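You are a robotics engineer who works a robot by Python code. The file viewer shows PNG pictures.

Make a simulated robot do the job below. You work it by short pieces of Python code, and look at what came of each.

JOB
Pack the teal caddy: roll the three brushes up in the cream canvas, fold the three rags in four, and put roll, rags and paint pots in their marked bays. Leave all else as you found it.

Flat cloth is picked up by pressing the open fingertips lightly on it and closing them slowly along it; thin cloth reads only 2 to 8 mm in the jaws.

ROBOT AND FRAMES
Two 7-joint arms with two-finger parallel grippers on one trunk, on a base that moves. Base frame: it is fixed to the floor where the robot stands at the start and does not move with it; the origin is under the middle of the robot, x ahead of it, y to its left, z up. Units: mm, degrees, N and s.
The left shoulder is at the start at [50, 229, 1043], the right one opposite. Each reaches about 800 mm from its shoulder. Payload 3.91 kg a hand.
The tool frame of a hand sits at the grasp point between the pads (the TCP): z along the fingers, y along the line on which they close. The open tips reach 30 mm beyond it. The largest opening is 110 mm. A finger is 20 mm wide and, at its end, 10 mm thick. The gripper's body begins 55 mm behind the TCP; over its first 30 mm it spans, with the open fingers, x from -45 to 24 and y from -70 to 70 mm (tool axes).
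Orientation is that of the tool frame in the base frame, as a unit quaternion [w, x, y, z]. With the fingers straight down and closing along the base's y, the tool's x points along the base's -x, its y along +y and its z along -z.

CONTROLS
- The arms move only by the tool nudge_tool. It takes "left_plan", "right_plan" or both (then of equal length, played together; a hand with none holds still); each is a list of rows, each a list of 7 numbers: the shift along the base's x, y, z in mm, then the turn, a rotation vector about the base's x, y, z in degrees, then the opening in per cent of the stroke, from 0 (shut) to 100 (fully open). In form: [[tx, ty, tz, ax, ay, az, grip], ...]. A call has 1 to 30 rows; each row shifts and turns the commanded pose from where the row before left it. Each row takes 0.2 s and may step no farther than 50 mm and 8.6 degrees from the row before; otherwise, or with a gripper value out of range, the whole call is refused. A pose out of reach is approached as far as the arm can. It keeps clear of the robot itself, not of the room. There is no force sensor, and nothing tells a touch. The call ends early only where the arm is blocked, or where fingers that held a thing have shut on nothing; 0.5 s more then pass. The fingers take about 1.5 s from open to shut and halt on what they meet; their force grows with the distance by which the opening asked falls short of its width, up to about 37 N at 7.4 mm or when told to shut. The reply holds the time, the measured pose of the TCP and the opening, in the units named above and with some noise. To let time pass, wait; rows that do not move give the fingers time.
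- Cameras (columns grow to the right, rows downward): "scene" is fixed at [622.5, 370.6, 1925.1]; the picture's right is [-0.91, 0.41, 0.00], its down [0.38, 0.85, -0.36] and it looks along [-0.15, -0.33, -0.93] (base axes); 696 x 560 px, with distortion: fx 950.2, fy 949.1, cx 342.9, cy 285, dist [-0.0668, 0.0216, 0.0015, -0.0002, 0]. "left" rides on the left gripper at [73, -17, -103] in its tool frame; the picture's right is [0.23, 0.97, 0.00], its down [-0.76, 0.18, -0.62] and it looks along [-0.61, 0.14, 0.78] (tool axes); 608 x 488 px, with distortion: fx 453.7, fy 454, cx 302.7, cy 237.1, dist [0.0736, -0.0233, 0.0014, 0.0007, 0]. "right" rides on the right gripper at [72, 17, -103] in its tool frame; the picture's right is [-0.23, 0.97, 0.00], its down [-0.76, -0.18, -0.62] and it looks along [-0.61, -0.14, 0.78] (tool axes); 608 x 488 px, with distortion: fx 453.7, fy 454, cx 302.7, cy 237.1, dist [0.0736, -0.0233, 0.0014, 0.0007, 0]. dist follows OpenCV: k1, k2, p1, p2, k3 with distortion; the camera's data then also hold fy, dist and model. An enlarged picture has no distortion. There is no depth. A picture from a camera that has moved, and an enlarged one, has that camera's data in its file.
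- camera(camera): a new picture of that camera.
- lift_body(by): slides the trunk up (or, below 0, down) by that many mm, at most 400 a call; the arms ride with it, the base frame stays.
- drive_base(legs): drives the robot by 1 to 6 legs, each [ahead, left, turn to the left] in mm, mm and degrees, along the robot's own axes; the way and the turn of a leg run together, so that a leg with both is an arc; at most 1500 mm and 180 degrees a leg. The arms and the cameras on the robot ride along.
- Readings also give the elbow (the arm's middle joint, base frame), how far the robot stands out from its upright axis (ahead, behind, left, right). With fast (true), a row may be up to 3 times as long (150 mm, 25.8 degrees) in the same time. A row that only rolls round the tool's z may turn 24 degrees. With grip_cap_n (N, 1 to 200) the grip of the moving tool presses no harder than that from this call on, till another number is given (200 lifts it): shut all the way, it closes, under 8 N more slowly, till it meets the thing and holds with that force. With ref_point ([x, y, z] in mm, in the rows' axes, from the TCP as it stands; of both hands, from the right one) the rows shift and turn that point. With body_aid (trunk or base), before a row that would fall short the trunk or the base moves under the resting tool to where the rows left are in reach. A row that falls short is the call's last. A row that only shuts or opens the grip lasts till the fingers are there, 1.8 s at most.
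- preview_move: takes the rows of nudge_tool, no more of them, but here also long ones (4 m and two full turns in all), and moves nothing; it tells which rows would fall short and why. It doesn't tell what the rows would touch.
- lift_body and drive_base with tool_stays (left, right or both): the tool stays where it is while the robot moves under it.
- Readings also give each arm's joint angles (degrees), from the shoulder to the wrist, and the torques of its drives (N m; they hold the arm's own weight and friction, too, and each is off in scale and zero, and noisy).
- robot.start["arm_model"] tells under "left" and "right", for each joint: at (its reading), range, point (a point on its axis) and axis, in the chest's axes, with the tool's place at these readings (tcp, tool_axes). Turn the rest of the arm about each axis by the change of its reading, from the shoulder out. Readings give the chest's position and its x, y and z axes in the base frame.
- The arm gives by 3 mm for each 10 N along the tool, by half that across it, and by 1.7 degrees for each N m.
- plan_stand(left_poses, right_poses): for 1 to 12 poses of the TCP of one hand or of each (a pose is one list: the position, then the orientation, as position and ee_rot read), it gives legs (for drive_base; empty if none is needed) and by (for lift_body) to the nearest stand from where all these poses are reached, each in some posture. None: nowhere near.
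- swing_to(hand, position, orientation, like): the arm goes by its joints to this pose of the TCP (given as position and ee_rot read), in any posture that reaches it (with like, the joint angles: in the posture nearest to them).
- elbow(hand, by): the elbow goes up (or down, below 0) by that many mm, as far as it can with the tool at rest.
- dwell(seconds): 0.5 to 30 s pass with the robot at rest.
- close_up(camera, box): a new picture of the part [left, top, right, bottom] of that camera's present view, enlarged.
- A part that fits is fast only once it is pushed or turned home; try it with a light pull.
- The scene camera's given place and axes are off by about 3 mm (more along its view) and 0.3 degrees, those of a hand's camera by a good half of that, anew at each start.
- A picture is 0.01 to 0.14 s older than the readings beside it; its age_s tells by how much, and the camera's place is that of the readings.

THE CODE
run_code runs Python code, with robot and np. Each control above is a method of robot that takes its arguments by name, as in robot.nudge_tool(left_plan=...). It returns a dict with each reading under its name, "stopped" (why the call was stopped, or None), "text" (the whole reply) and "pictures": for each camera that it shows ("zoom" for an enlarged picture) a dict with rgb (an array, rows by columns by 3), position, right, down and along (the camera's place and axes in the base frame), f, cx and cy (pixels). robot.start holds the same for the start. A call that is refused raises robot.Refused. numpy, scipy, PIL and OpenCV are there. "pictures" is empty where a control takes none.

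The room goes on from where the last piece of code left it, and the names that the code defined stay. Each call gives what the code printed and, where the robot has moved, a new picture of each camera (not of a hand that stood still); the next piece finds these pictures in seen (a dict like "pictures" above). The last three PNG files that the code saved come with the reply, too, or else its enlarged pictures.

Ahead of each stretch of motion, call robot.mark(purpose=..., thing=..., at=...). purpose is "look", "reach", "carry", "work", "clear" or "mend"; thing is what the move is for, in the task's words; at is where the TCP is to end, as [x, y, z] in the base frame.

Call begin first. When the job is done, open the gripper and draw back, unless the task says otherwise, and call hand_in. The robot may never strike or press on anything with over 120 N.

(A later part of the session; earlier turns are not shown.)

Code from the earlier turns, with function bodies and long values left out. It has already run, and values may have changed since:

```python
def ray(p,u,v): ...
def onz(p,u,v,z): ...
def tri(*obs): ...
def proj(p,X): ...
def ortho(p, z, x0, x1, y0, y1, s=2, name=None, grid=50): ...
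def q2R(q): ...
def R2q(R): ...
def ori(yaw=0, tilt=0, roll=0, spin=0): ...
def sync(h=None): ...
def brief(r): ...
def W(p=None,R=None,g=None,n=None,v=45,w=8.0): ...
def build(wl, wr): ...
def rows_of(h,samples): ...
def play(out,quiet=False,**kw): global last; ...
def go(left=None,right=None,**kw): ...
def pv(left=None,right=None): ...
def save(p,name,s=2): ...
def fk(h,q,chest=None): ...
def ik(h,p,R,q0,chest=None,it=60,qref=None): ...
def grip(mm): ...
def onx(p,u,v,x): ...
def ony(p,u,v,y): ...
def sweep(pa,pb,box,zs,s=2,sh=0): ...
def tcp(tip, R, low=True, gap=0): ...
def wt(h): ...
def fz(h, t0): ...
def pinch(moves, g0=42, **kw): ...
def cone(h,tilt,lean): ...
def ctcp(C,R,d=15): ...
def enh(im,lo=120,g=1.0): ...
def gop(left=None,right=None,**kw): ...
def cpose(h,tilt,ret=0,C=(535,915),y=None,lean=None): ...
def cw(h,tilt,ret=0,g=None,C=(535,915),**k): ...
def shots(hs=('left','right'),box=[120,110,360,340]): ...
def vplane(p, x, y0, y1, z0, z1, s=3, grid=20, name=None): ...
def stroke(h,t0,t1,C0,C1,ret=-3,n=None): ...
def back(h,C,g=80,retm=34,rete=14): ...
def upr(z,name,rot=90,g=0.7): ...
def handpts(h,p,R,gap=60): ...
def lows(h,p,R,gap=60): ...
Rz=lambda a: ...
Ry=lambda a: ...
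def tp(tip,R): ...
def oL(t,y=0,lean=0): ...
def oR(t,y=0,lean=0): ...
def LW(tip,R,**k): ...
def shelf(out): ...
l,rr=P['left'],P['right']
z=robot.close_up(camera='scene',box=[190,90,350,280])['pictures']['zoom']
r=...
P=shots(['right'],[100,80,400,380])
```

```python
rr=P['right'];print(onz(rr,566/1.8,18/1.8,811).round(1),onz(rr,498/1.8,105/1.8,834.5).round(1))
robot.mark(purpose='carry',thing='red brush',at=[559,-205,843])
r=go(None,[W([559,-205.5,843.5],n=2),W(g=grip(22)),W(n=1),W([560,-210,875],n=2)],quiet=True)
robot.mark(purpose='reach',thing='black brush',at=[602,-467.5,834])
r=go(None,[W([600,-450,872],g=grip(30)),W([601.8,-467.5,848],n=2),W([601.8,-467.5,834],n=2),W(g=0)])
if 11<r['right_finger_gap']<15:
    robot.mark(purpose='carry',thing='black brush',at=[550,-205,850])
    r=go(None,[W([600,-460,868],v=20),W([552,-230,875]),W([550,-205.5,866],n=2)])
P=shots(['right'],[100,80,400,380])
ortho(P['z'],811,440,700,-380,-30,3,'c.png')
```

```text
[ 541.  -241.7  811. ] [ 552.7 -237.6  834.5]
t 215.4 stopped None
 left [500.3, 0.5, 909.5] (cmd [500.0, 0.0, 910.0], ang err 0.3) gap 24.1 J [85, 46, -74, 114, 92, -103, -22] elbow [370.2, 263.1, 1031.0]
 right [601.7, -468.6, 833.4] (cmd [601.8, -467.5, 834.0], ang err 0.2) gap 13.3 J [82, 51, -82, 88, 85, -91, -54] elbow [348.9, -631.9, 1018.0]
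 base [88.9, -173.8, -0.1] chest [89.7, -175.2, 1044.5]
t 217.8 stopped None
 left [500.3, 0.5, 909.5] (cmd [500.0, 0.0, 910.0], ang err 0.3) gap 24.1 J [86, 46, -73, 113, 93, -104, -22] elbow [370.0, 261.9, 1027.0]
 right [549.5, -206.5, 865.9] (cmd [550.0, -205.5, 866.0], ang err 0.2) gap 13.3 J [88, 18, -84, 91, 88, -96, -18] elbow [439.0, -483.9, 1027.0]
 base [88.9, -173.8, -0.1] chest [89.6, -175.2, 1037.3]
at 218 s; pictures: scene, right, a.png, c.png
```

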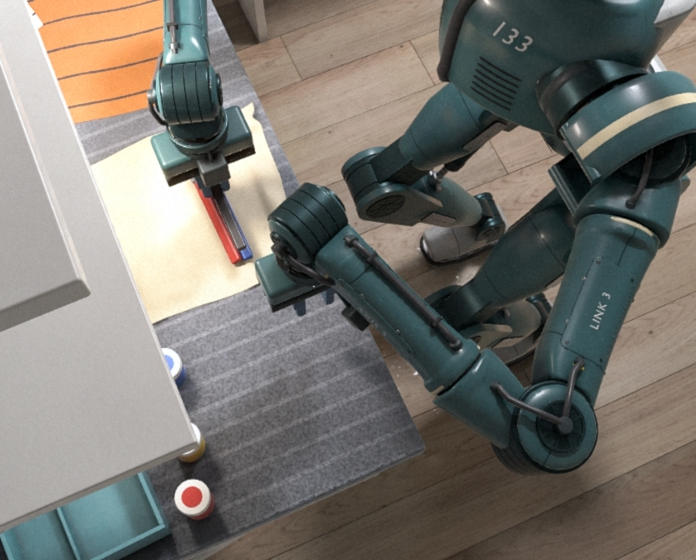

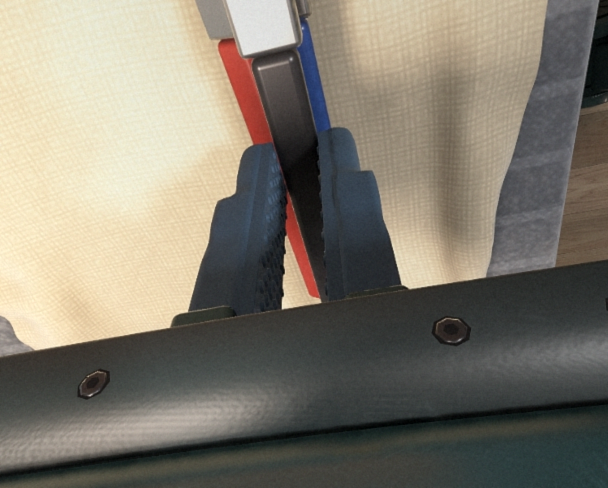

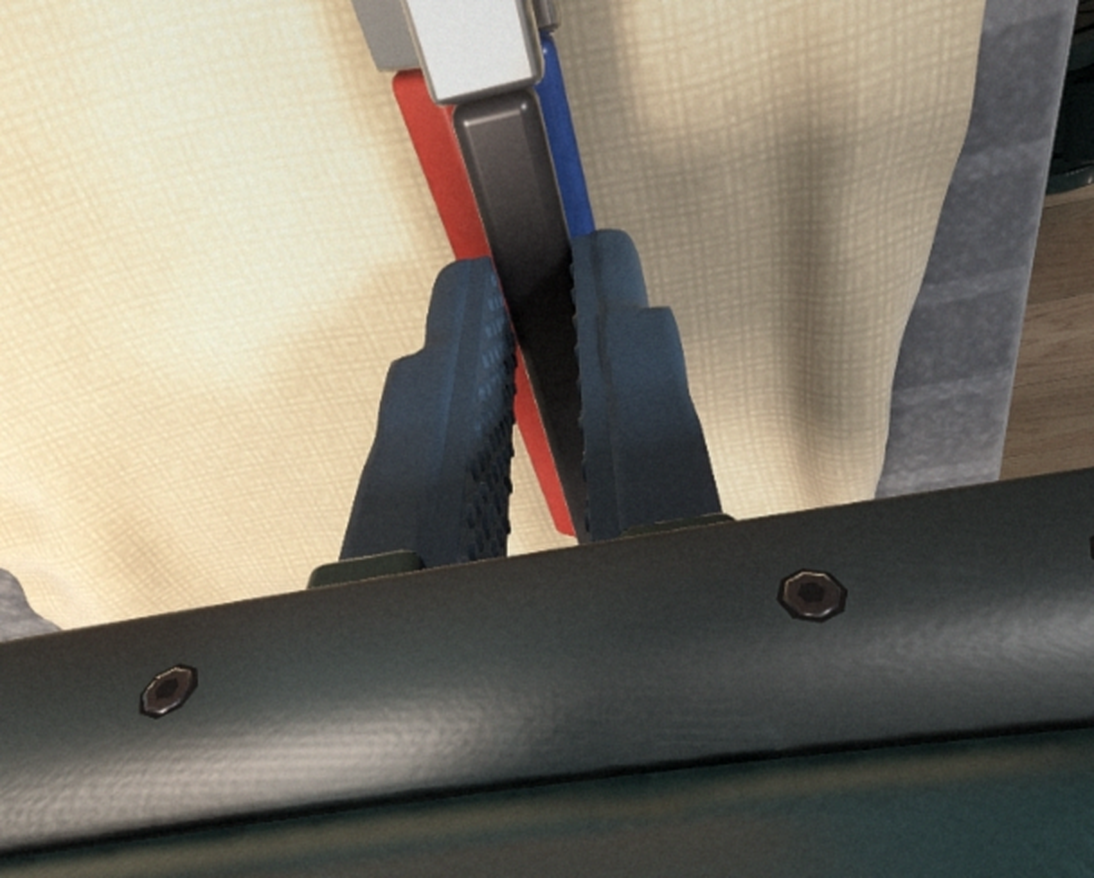

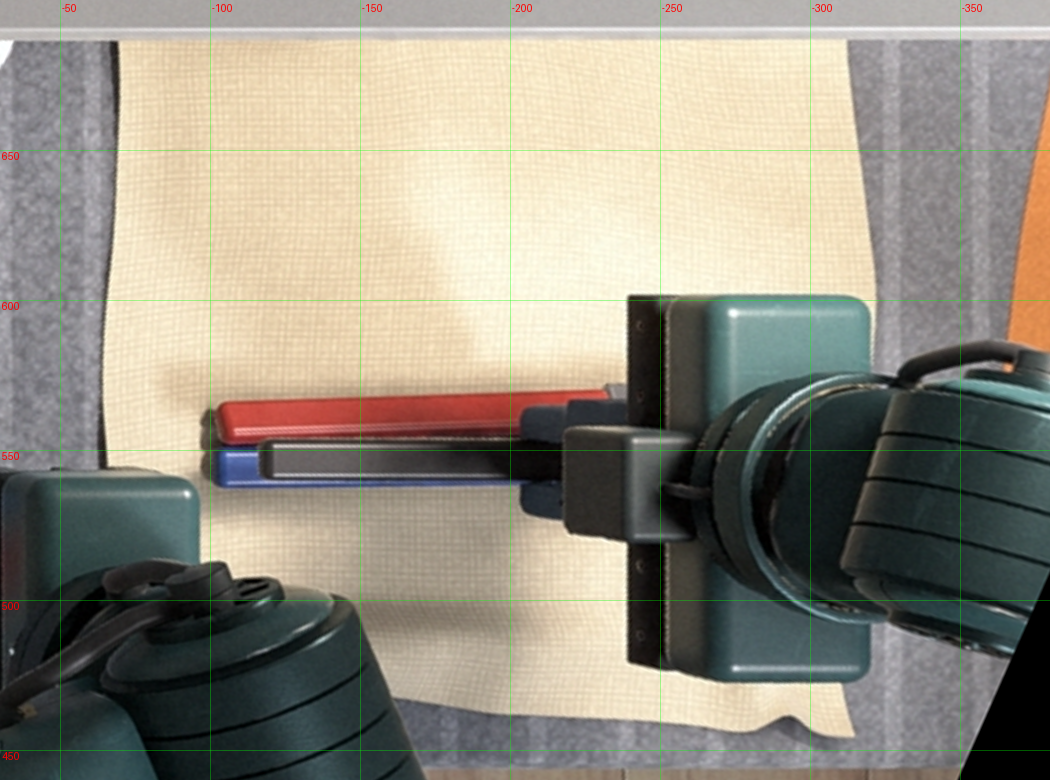

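```python
robot.mark(purpose='carry',thing='black brush',at=[553.5,-206,846.5])
r=go(None,[W([553.5,-206,852],oR(0,1),n=2),W([553.5,-206,846.5],n=2),W(g=grip(22)),W(n=1),W([553,-212,885],g=grip(36),n=2)],grip_cap_n=12)
print(r['trunk travel left (down, up)'])
for t in (15,25,35):
    Rl=ori(0,t)
    print(t);pv([W(tcp([496,-112,830],Rl),Rl,g=grip(40)),W(tcp([496,-112,802],Rl),Rl)],[W(tcp([478,-300,830],Rl),Rl,g=grip(40)),W(tcp([478,-300,800],Rl),Rl)])
```

```text
t 220.1 stopped None
 left [500.3, 0.4, 909.4] (cmd [500.0, 0.0, 910.0], ang err 0.3) gap 24.1 J [86, 46, -73, 113, 93, -104, -22] elbow [370.0, 261.9, 1027.0]
 right [552.6, -213.2, 885.2] (cmd [553.0, -212.0, 885.0], ang err 0.3) gap 35.7 J [89, 19, -82, 91, 89, -98, -20] elbow [439.0, -488.0, 1035.0]
 base [88.9, -173.8, -0.1] chest [89.7, -175.3, 1037.2]
[-257.0, 246.0]
15
13 rows; every row is in reach
25
13 rows; every row is in reach
35
14 rows; every row is in reach
at 220 s; pictures: scene, right
```

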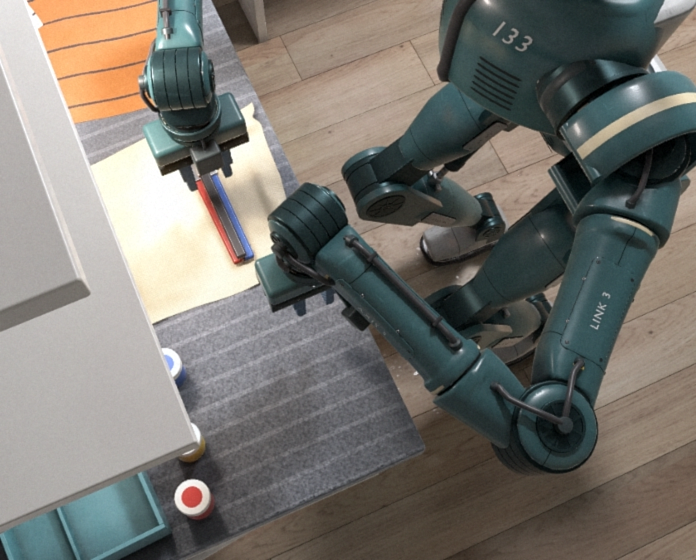

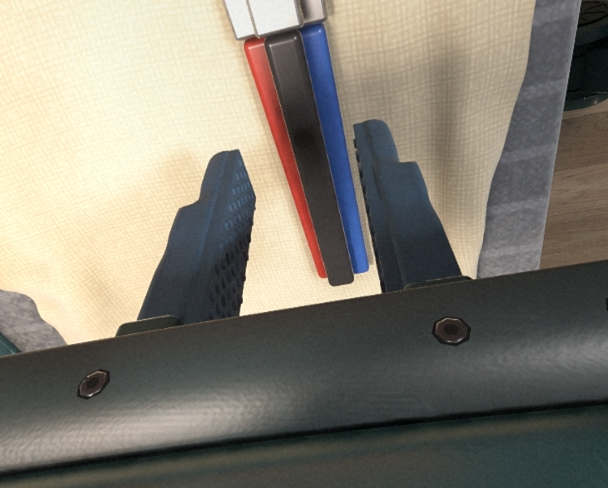

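```python
robot.mark(purpose='reach',thing='cream canvas',at=[480,-108,835])
Ra=ori(0,33)
r=gop([W(tcp([497,-100,835],Ra),Ra,g=grip(33),w=8.5),W(tcp([497,-108,818],Ra),n=2)],[W(tcp([480,-303,840],Ra),Ra,g=grip(33),w=8.5),W(tcp([479,-303,818],Ra),n=2)],grip_cap_n=200)
P=shots(['left','right'],[100,80,400,380])
```

```text
14 rows; every row is in reach
t 223.4 stopped None
 left [481.5, -107.1, 848.2] (cmd [480.7, -108.0, 848.6], ang err 0.2) gap 33.3 J [73, 29, -81, 131, 46, -104, 93] elbow [409.2, 188.0, 958.9]
 right [462.6, -304.1, 848.3] (cmd [462.7, -303.0, 848.6], ang err 0.2) gap 32.6 J [76, 43, -84, 140, 48, -98, 92] elbow [372.1, -603.1, 983.0]
 base [88.9, -173.8, -0.1] chest [89.6, -175.2, 1037.2]
at 223 s; pictures: scene, right, left, a.png, b.png, c.png
```

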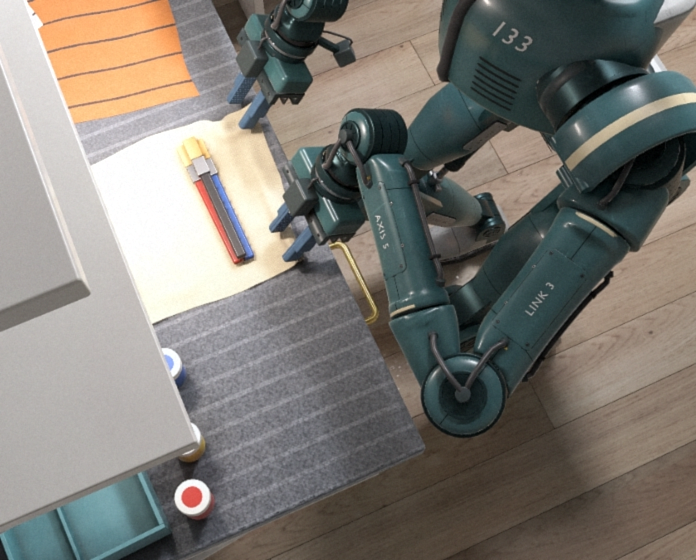

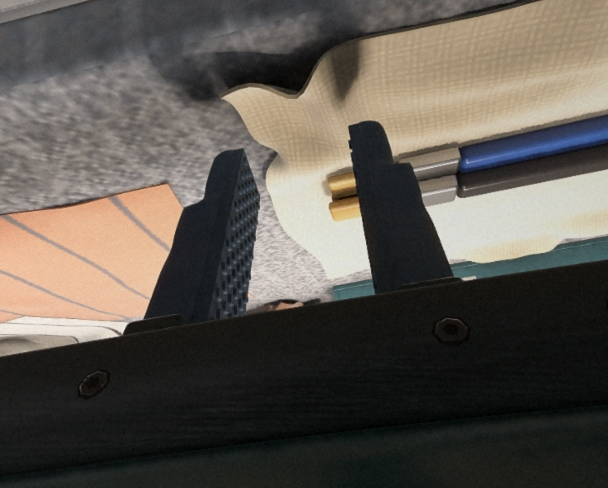

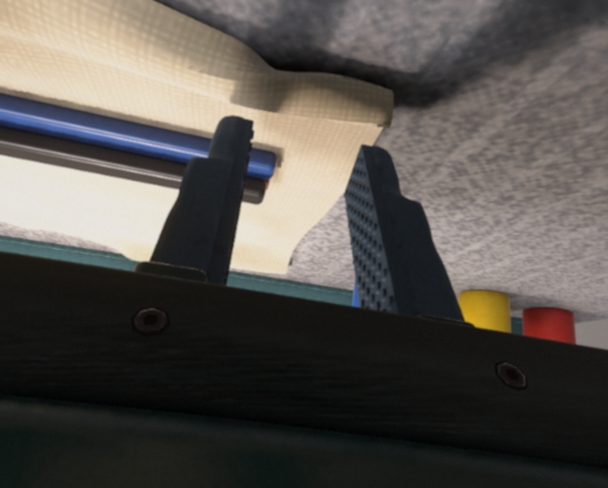

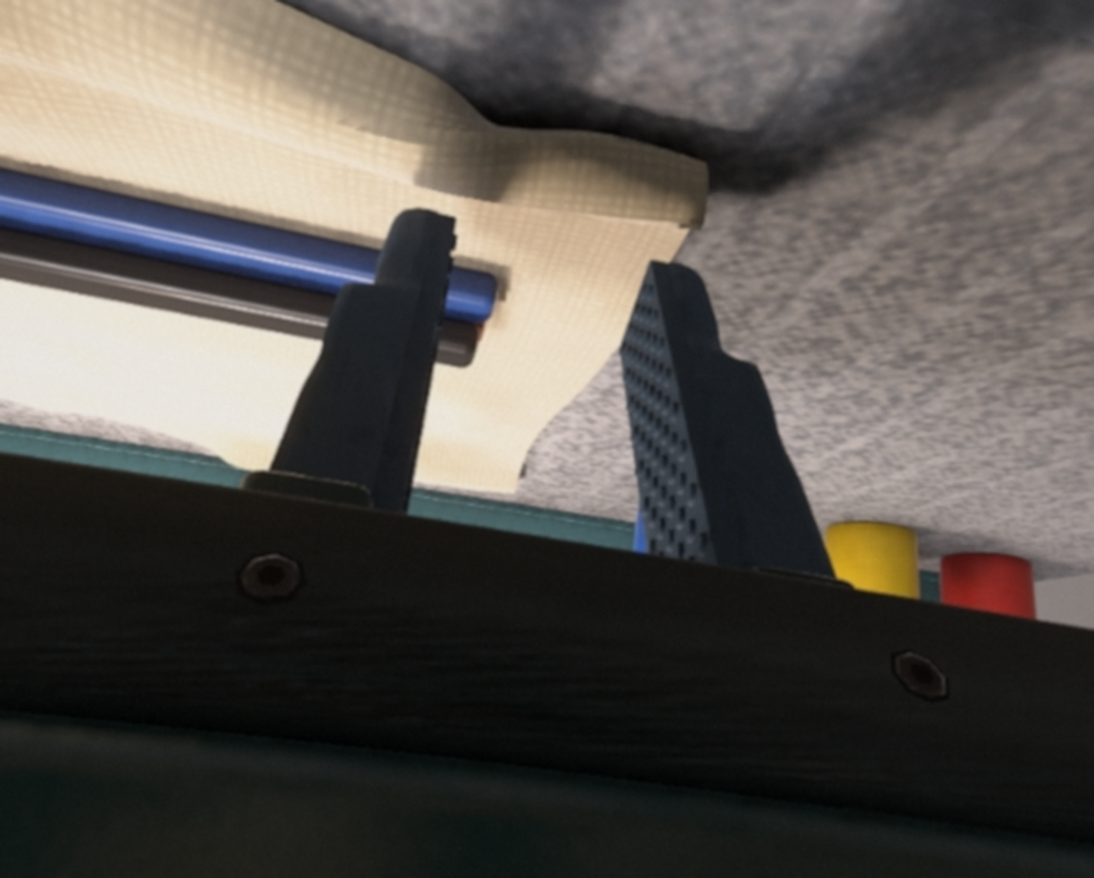

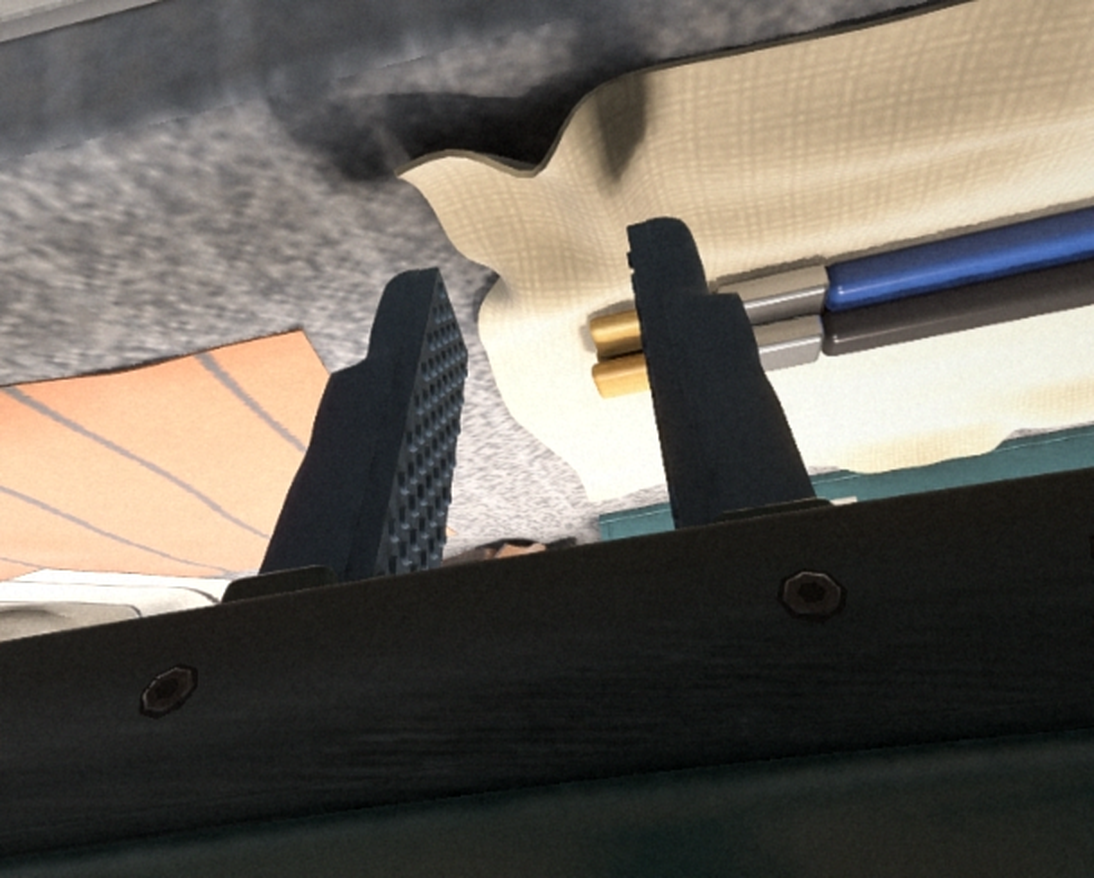

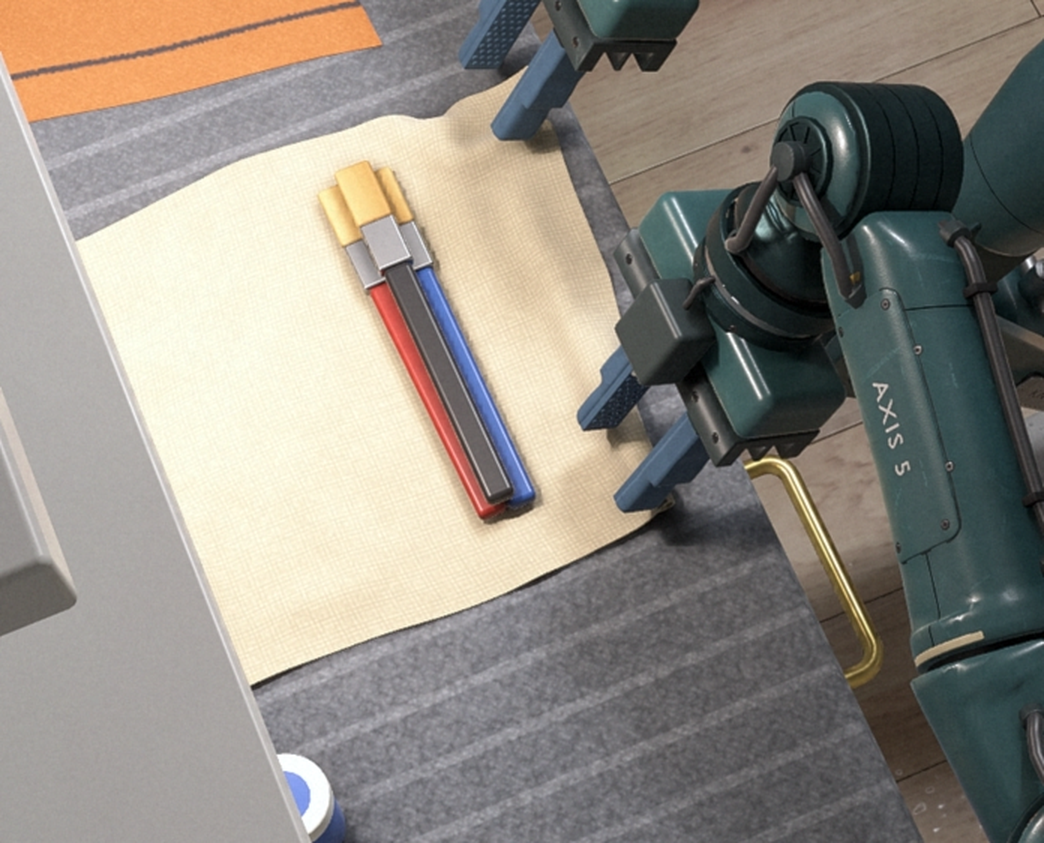

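```python
l,rr=P['left'],P['right']
for n,(u,v,z) in dict(corner=(400,176,803),ridge=(537,172,812),side=(460,250,803),notch=(497,277,801),edge=(640,72,801),head=(592,325,806),far=(590,500,802)).items(): print('R',n,onz(rr,u/1.8,v/1.8,z).round(1))
for n,(u,v,z) in dict(curl=(708,190,810),curlbot=(706,163,804),side=(688,232,808),b=(497,300,808),side2=(620,350,803),far=(517,490,803)).items(): print('L',n,onz(l,u/1.8,v/1.8,z).round(1))
```

```text
R corner [ 464.2 -324.6  803. ]
R ridge [ 459.4 -299.5  812. ]
R side [ 491.5 -321.6  803. ]
R notch [ 508.8 -317.7  801. ]
R edge [ 455.4 -280.3  801. ]
R head [ 533.1 -299.5  806. ]
R far [ 734.  -327.6  802. ]
L curl [476.5 -85.  810. ]
L curlbot [477.5 -85.3 804. ]
L side [492.4 -82.7 808. ]
L b [ 534.6 -113.5  808. ]
L side2 [558.7 -77.4 803. ]
L far [724.9 -78.9 803. ]
at 223 s; pictures: none, as the robot has not moved
```

```python
robot.mark(purpose='reach',thing='cream canvas',at=list(tcp([495,-110,800.5],Ra)))
r=go([W(tcp([495,-110,806],Ra),n=2),W(tcp([495,-110,800.3],Ra),n=2)],[W(tcp([478,-298,804],Ra),n=2),W(tcp([478,-298,797.8],Ra),n=2)])
r=pinch({'left':[0,0,0],'right':[0,0,0]},g0=34)
P=shots(['left','right'],None)
```

```text
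t 224.6 stopped None
 left [478.9, -109.4, 833.2] (cmd [478.7, -110.0, 830.9], ang err 0.3) gap 33.3 J [72, 29, -84, 131, 43, -102, 94] elbow [407.1, 187.9, 954.0]
 right [461.4, -299.1, 830.2] (cmd [461.7, -298.0, 828.4], ang err 0.2) gap 32.6 J [74, 42, -87, 140, 44, -97, 93] elbow [372.2, -599.0, 972.0]
 base [88.9, -173.9, -0.1] chest [89.2, -175.3, 1038.5]
t 227.4 stopped None
 left [478.5, -109.2, 832.5] (cmd [478.7, -110.0, 830.9], ang err 0.7) gap 2.0 J [72, 29, -84, 131, 42, -102, 94] elbow [407.1, 187.1, 954.1]
 right [461.1, -297.6, 829.9] (cmd [461.7, -298.0, 828.4], ang err 0.5) gap 2.0 J [74, 42, -87, 140, 43, -97, 93] elbow [372.2, -599.0, 972.0]
 base [88.9, -173.8, -0.1] chest [89.3, -175.1, 1038.3]
at 227 s; pictures: scene, right, left, a.png, b.png
```

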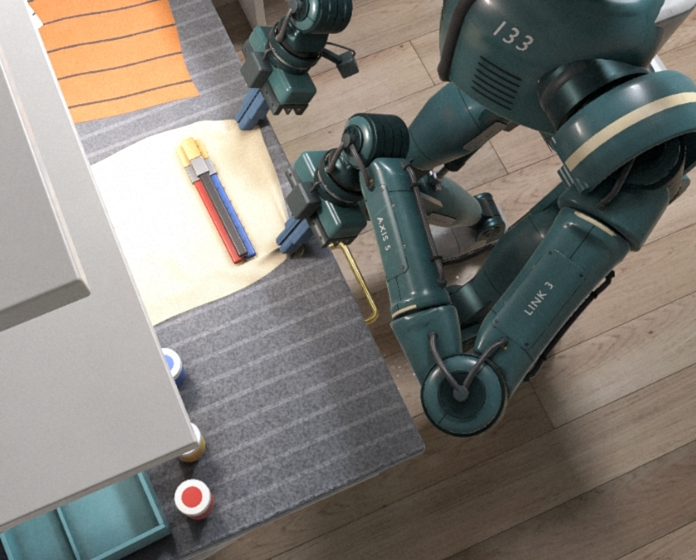

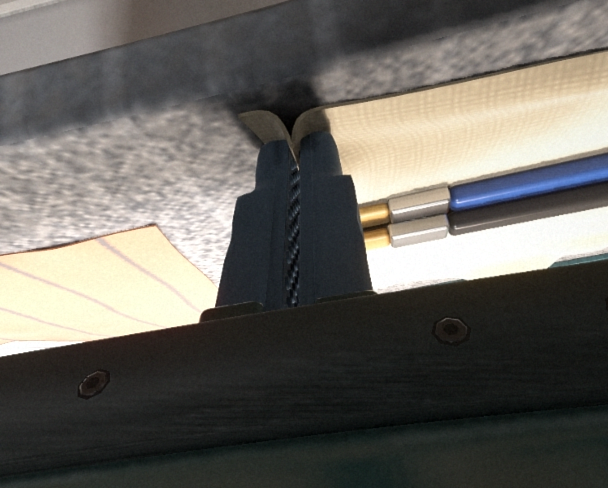

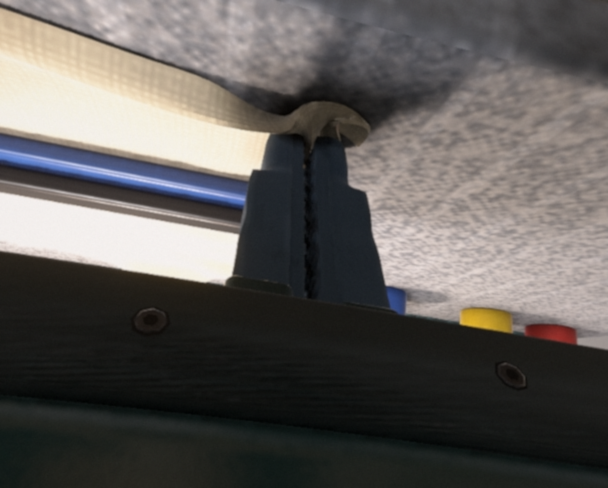

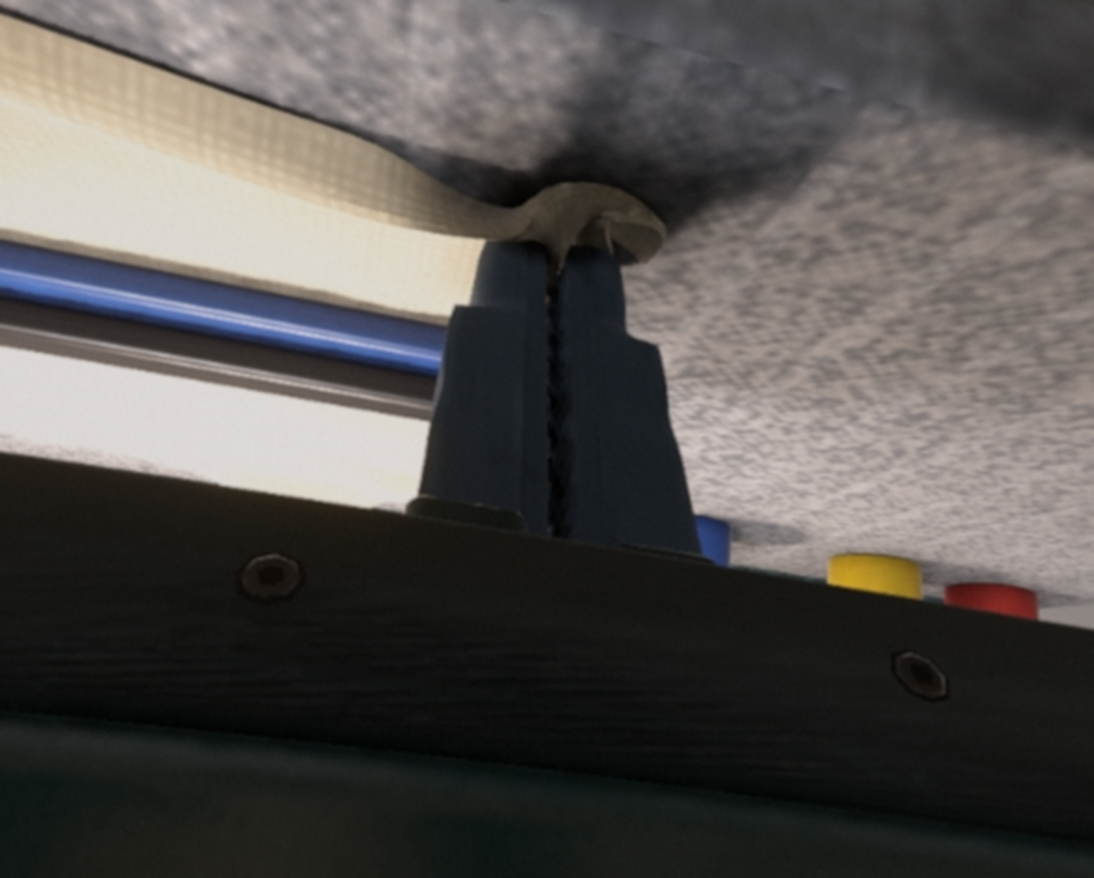

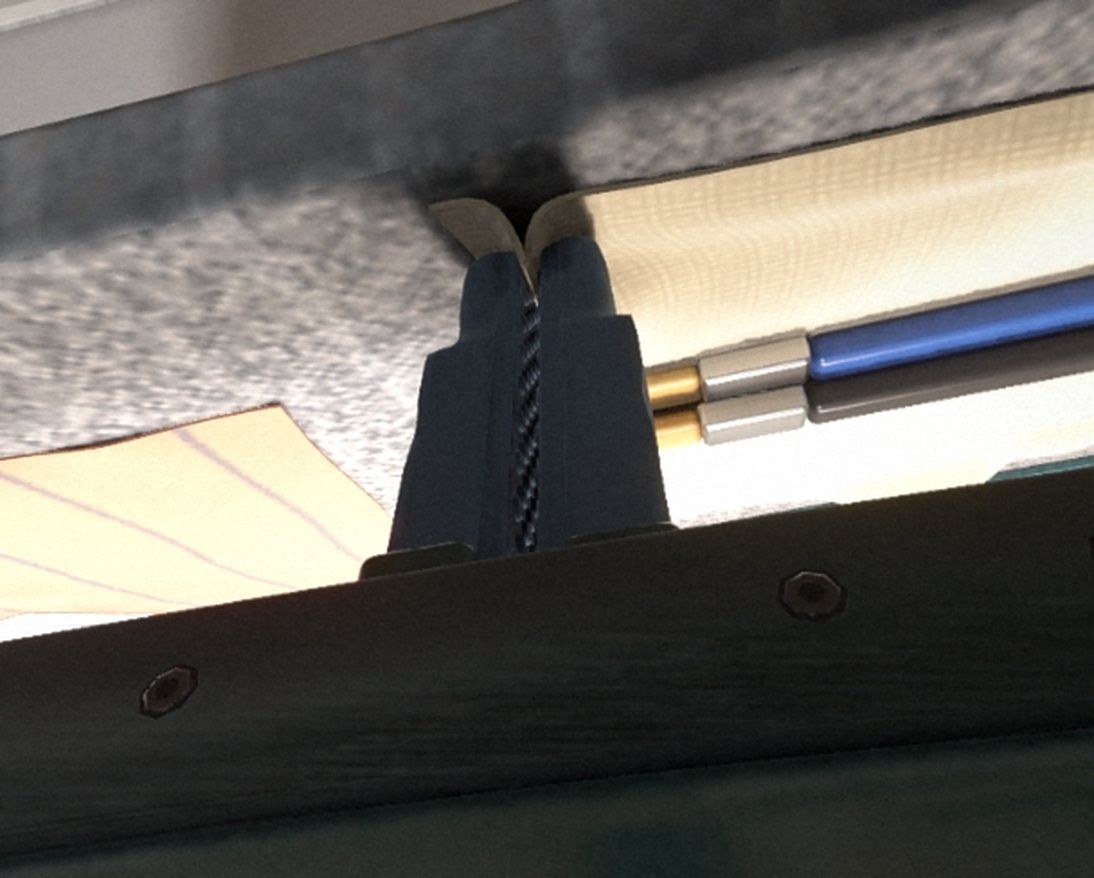

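```python
robot.mark(purpose='work',thing='cream canvas',at=[590,-205,856])
T=[25,12,0,-12,-20,-27]
pl=[(502,826),(518,841),(538,846),(554,842),(564,837),(571,834)]
pr=[(488,830),(510,848),(538,853),(562,846),(575,838),(583,831)]
L=[LW([x,-111,z],ori(0,t),v=14) for (x,z),t in zip(pl,T)]
R=[LW([x,-296,z],ori(0,t),v=14) for (x,z),t in zip(pr,T)]
r=gop(L,R)
P=shots(['left','right'],[100,80,400,380])
```

```text
15 rows; every row is in reach
t 231.0 stopped None
 left [583.3, -110.3, 857.0] (cmd [582.8, -111.0, 857.2], ang err 0.4) gap 2.0 J [88, 11, -89, 57, 108, -109, 49] elbow [448.1, 92.0, 1026.0]
 right [594.9, -296.4, 854.5] (cmd [594.8, -296.0, 854.2], ang err 0.5) gap 2.0 J [88, 17, -89, 58, 106, -110, 44] elbow [441.2, -478.1, 1026.0]
 base [88.9, -173.8, -0.1] chest [89.4, -175.2, 1035.0]
at 231 s; pictures: scene, right, left, a.png, b.png, c.png
```

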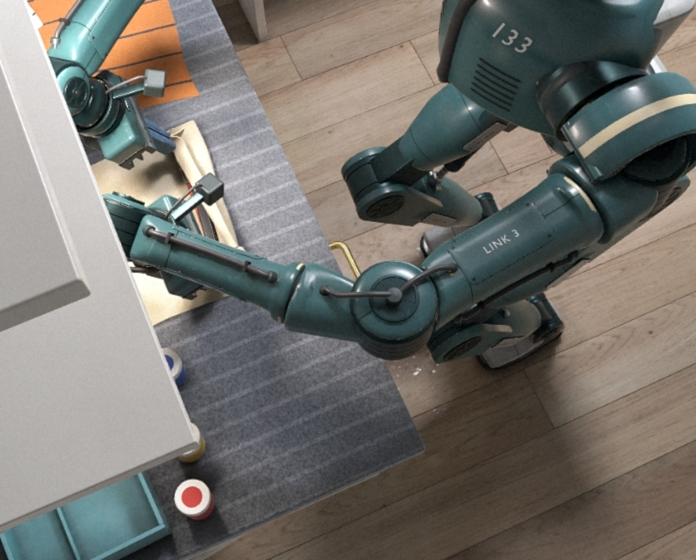

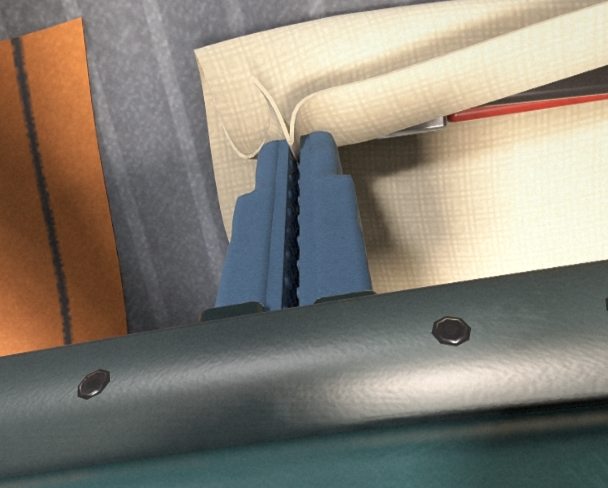

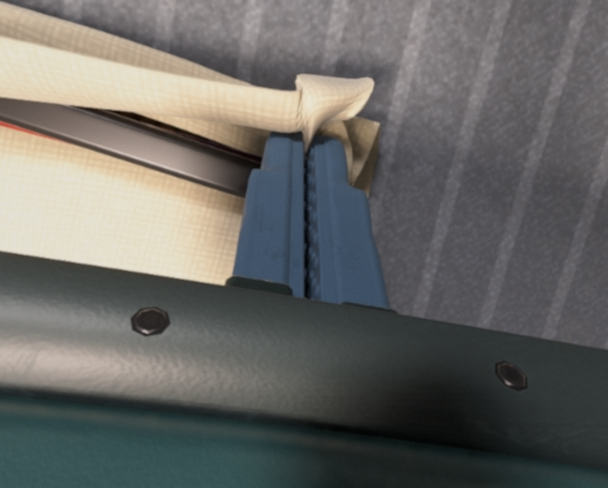

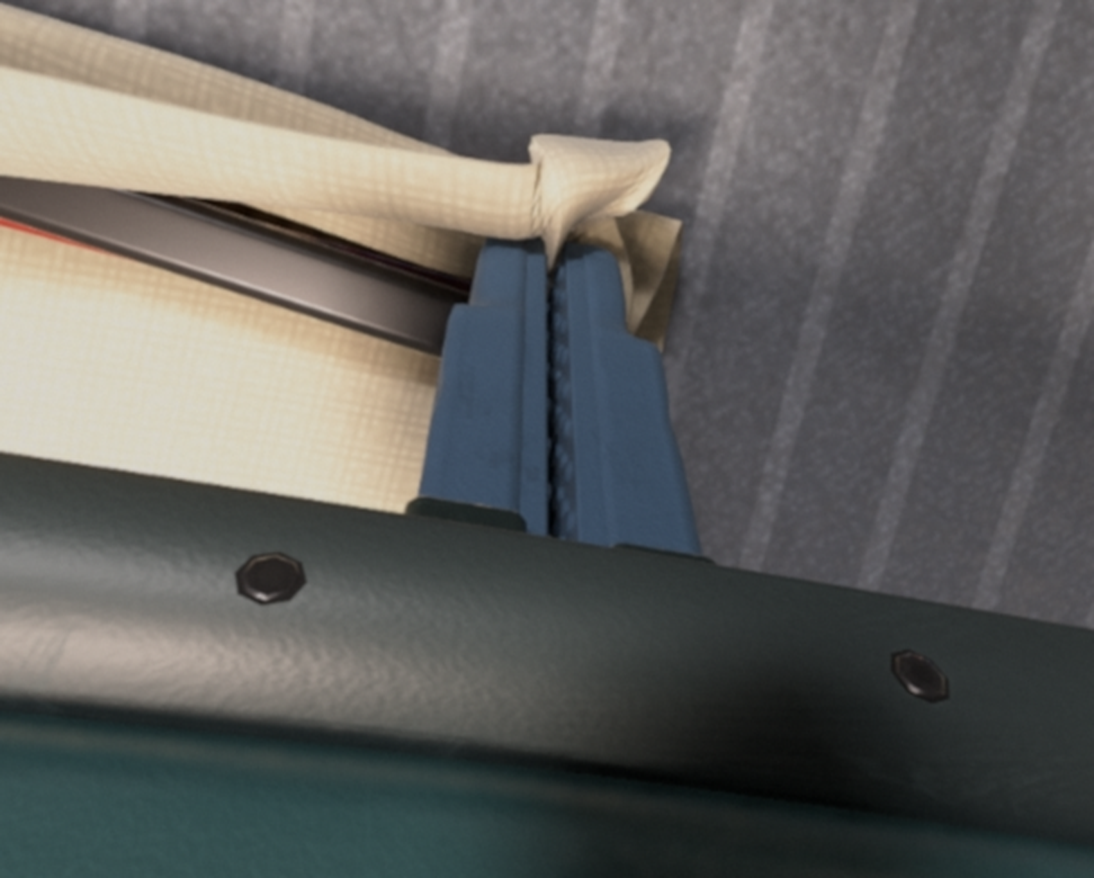

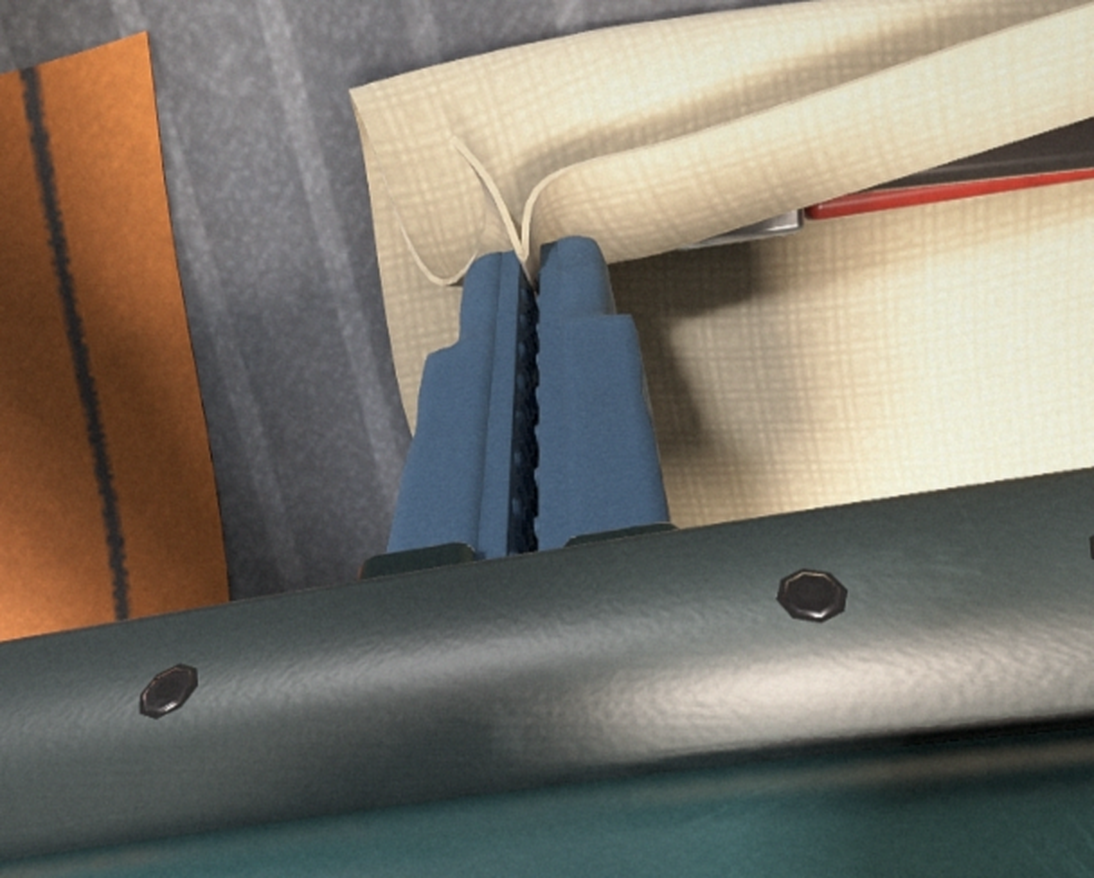

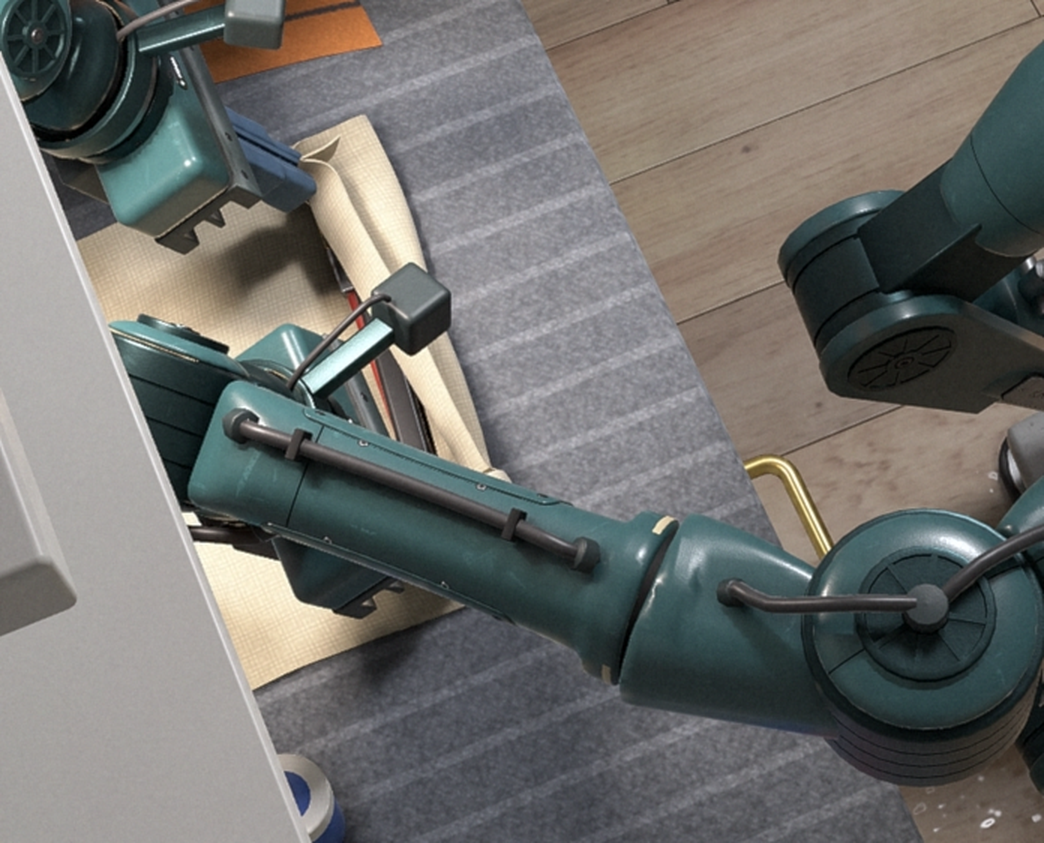

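```python
robot.mark(purpose='work',thing='cream canvas',at=[615,-205,846])
r=gop([LW([590,-111,833],ori(0,-23),v=10),LW([607,-110,824],ori(0,-18),v=10)],[LW([596,-296,830],ori(0,-23),v=10),LW([610,-296,821],ori(0,-18),v=10)])
P=shots(['left','right'],[100,80,400,380])
```

```text
4 rows; every row is in reach
t 232.4 stopped None
 left [614.8, -109.9, 851.5] (cmd [615.0, -110.0, 848.7], ang err 0.5) gap 2.0 J [88, 10, -89, 55, 101, -102, 46] elbow [449.0, 88.9, 1034.0]
 right [618.2, -297.7, 845.8] (cmd [618.0, -296.0, 845.7], ang err 0.3) gap 2.0 J [88, 18, -90, 60, 101, -102, 42] elbow [439.9, -481.9, 1032.0]
 base [88.9, -173.8, -0.1] chest [89.0, -175.3, 1043.0]
at 232 s; pictures: scene, right, left, a.png, b.png, c.png
```

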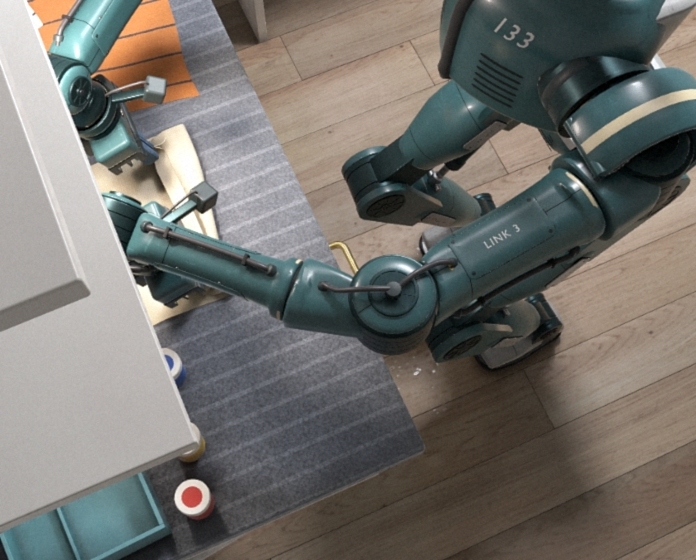

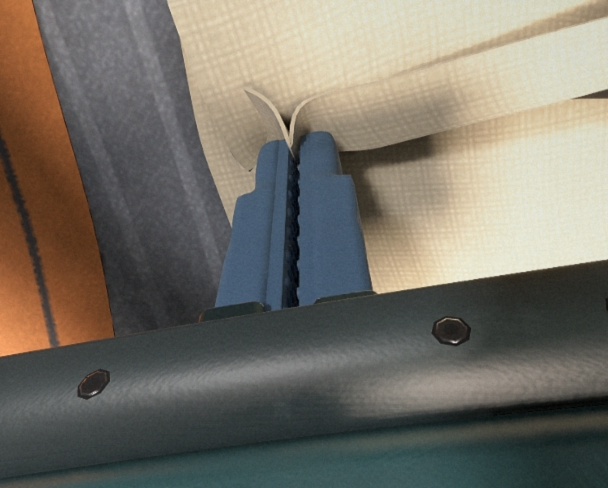

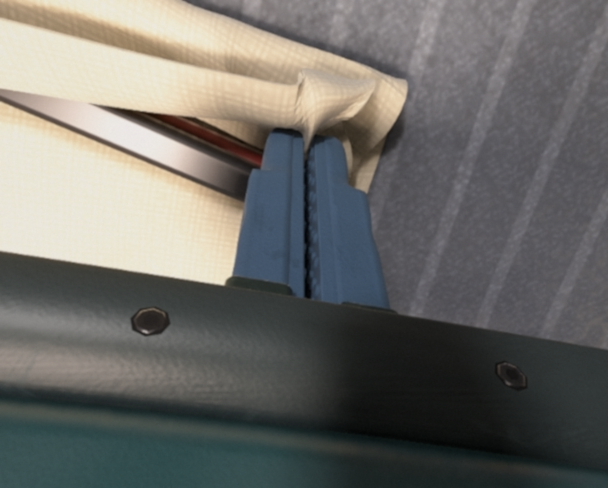

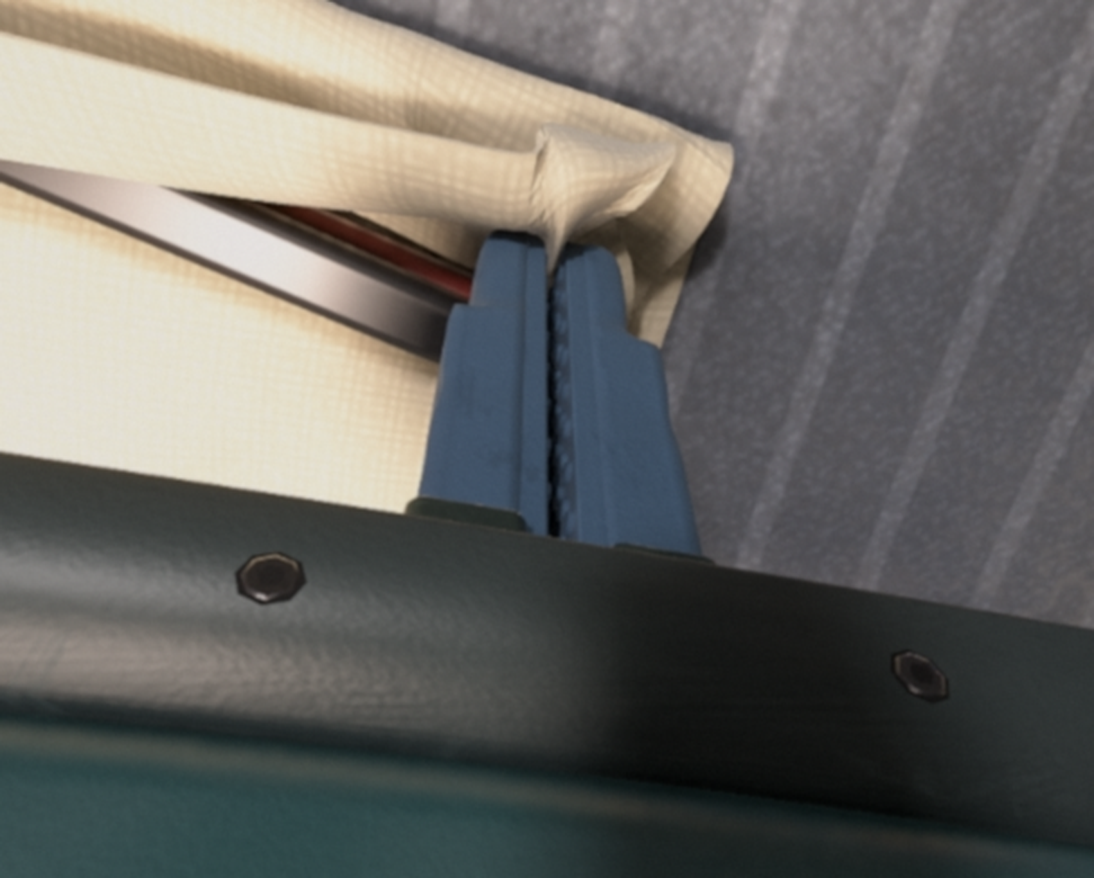

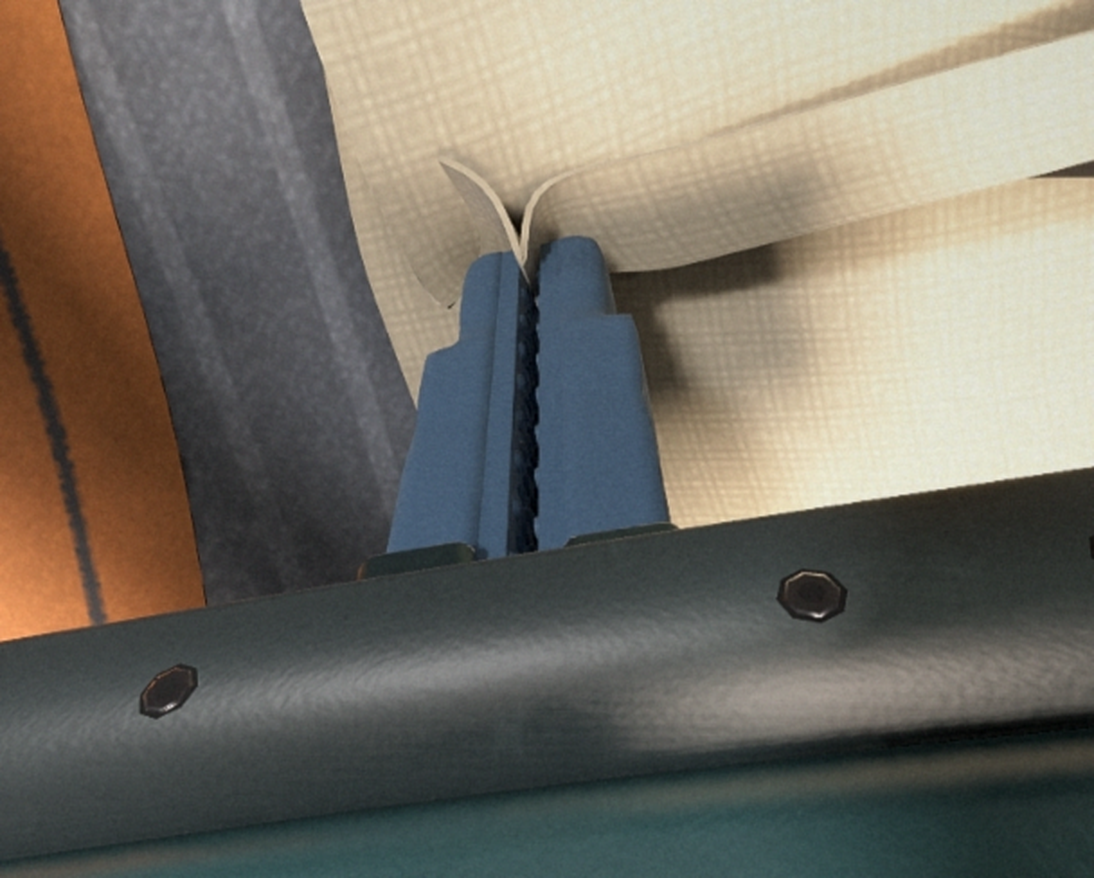

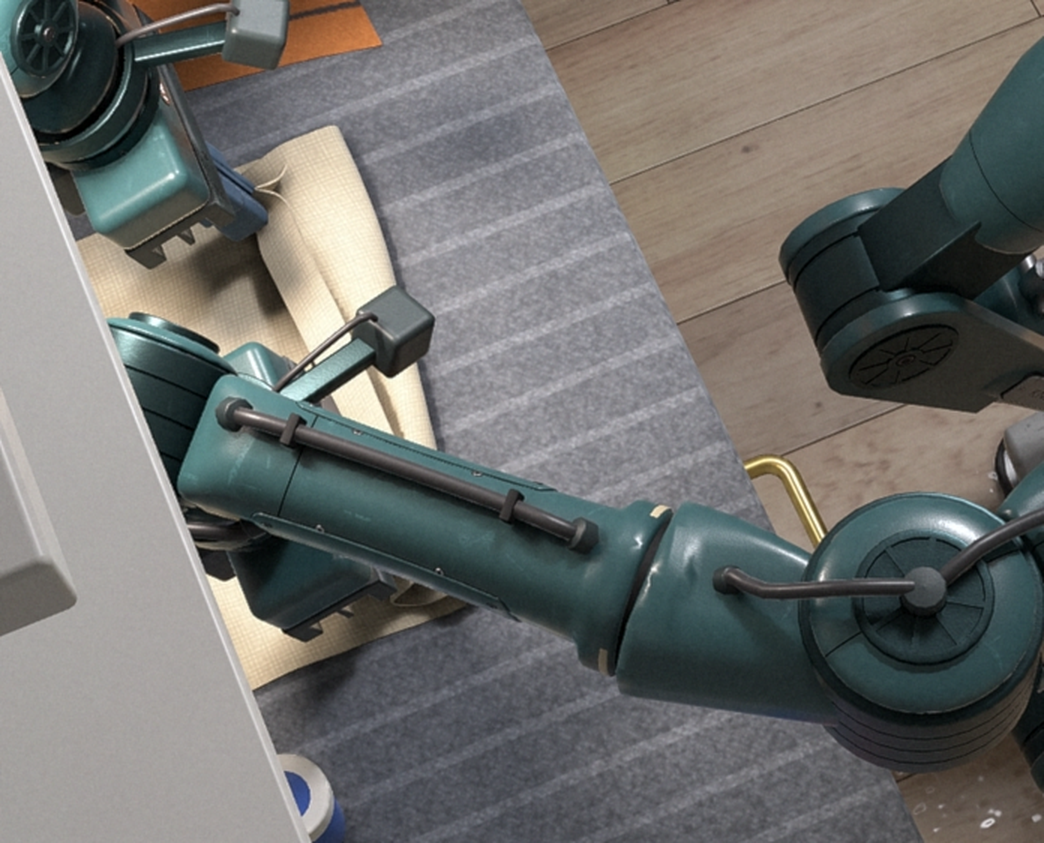

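```python
l,rr,z=P['left'],P['right'],P['z']
for zz in (811,821):
    print(zz,'black',onz(l,440/1.8,325/1.8,zz).round(),onz(l,120/1.8,200/1.8,zz).round(),'red',onz(l,470/1.8,285/1.8,zz).round(),onz(l,300/1.8,213/1.8,zz).round(),'R black far edge',onz(rr,1090/1.8,178/1.8,zz).round())
print('fold L',onz(l,732/1.8,145/1.8,810).round(),onz(l,340/1.8,3/1.8,810).round())
print('fold scene',[onz(z,u/1.5,v/1.5,810).round() for u,v in((338,127),(395,275),(437,445),(468,607))])
a=robot.close_up(camera='left',box=[0,20,420,260])['pictures']['zoom'];save(a,'a.png',1.8)
ortho(z,812,480,700,-380,-30,3,'c.png')
```

```text
811 black [ 618. -128.  811.] [ 607. -189.  811.] red [ 609. -124.  811.] [ 602. -157.  811.] R black far edge [ 609. -202.  811.]
821 black [ 616. -128.  821.] [ 605. -185.  821.] red [ 607. -124.  821.] [ 601. -155.  821.] R black far edge [ 608. -207.  821.]
fold L [573. -80. 810.] [ 566. -154.  810.]
fold scene [array([ 551., -320.,  810.]), array([ 554., -234.,  810.]), array([ 568., -144.,  810.]), array([584., -65., 810.])]
at 232 s; pictures: a.png, c.png
```

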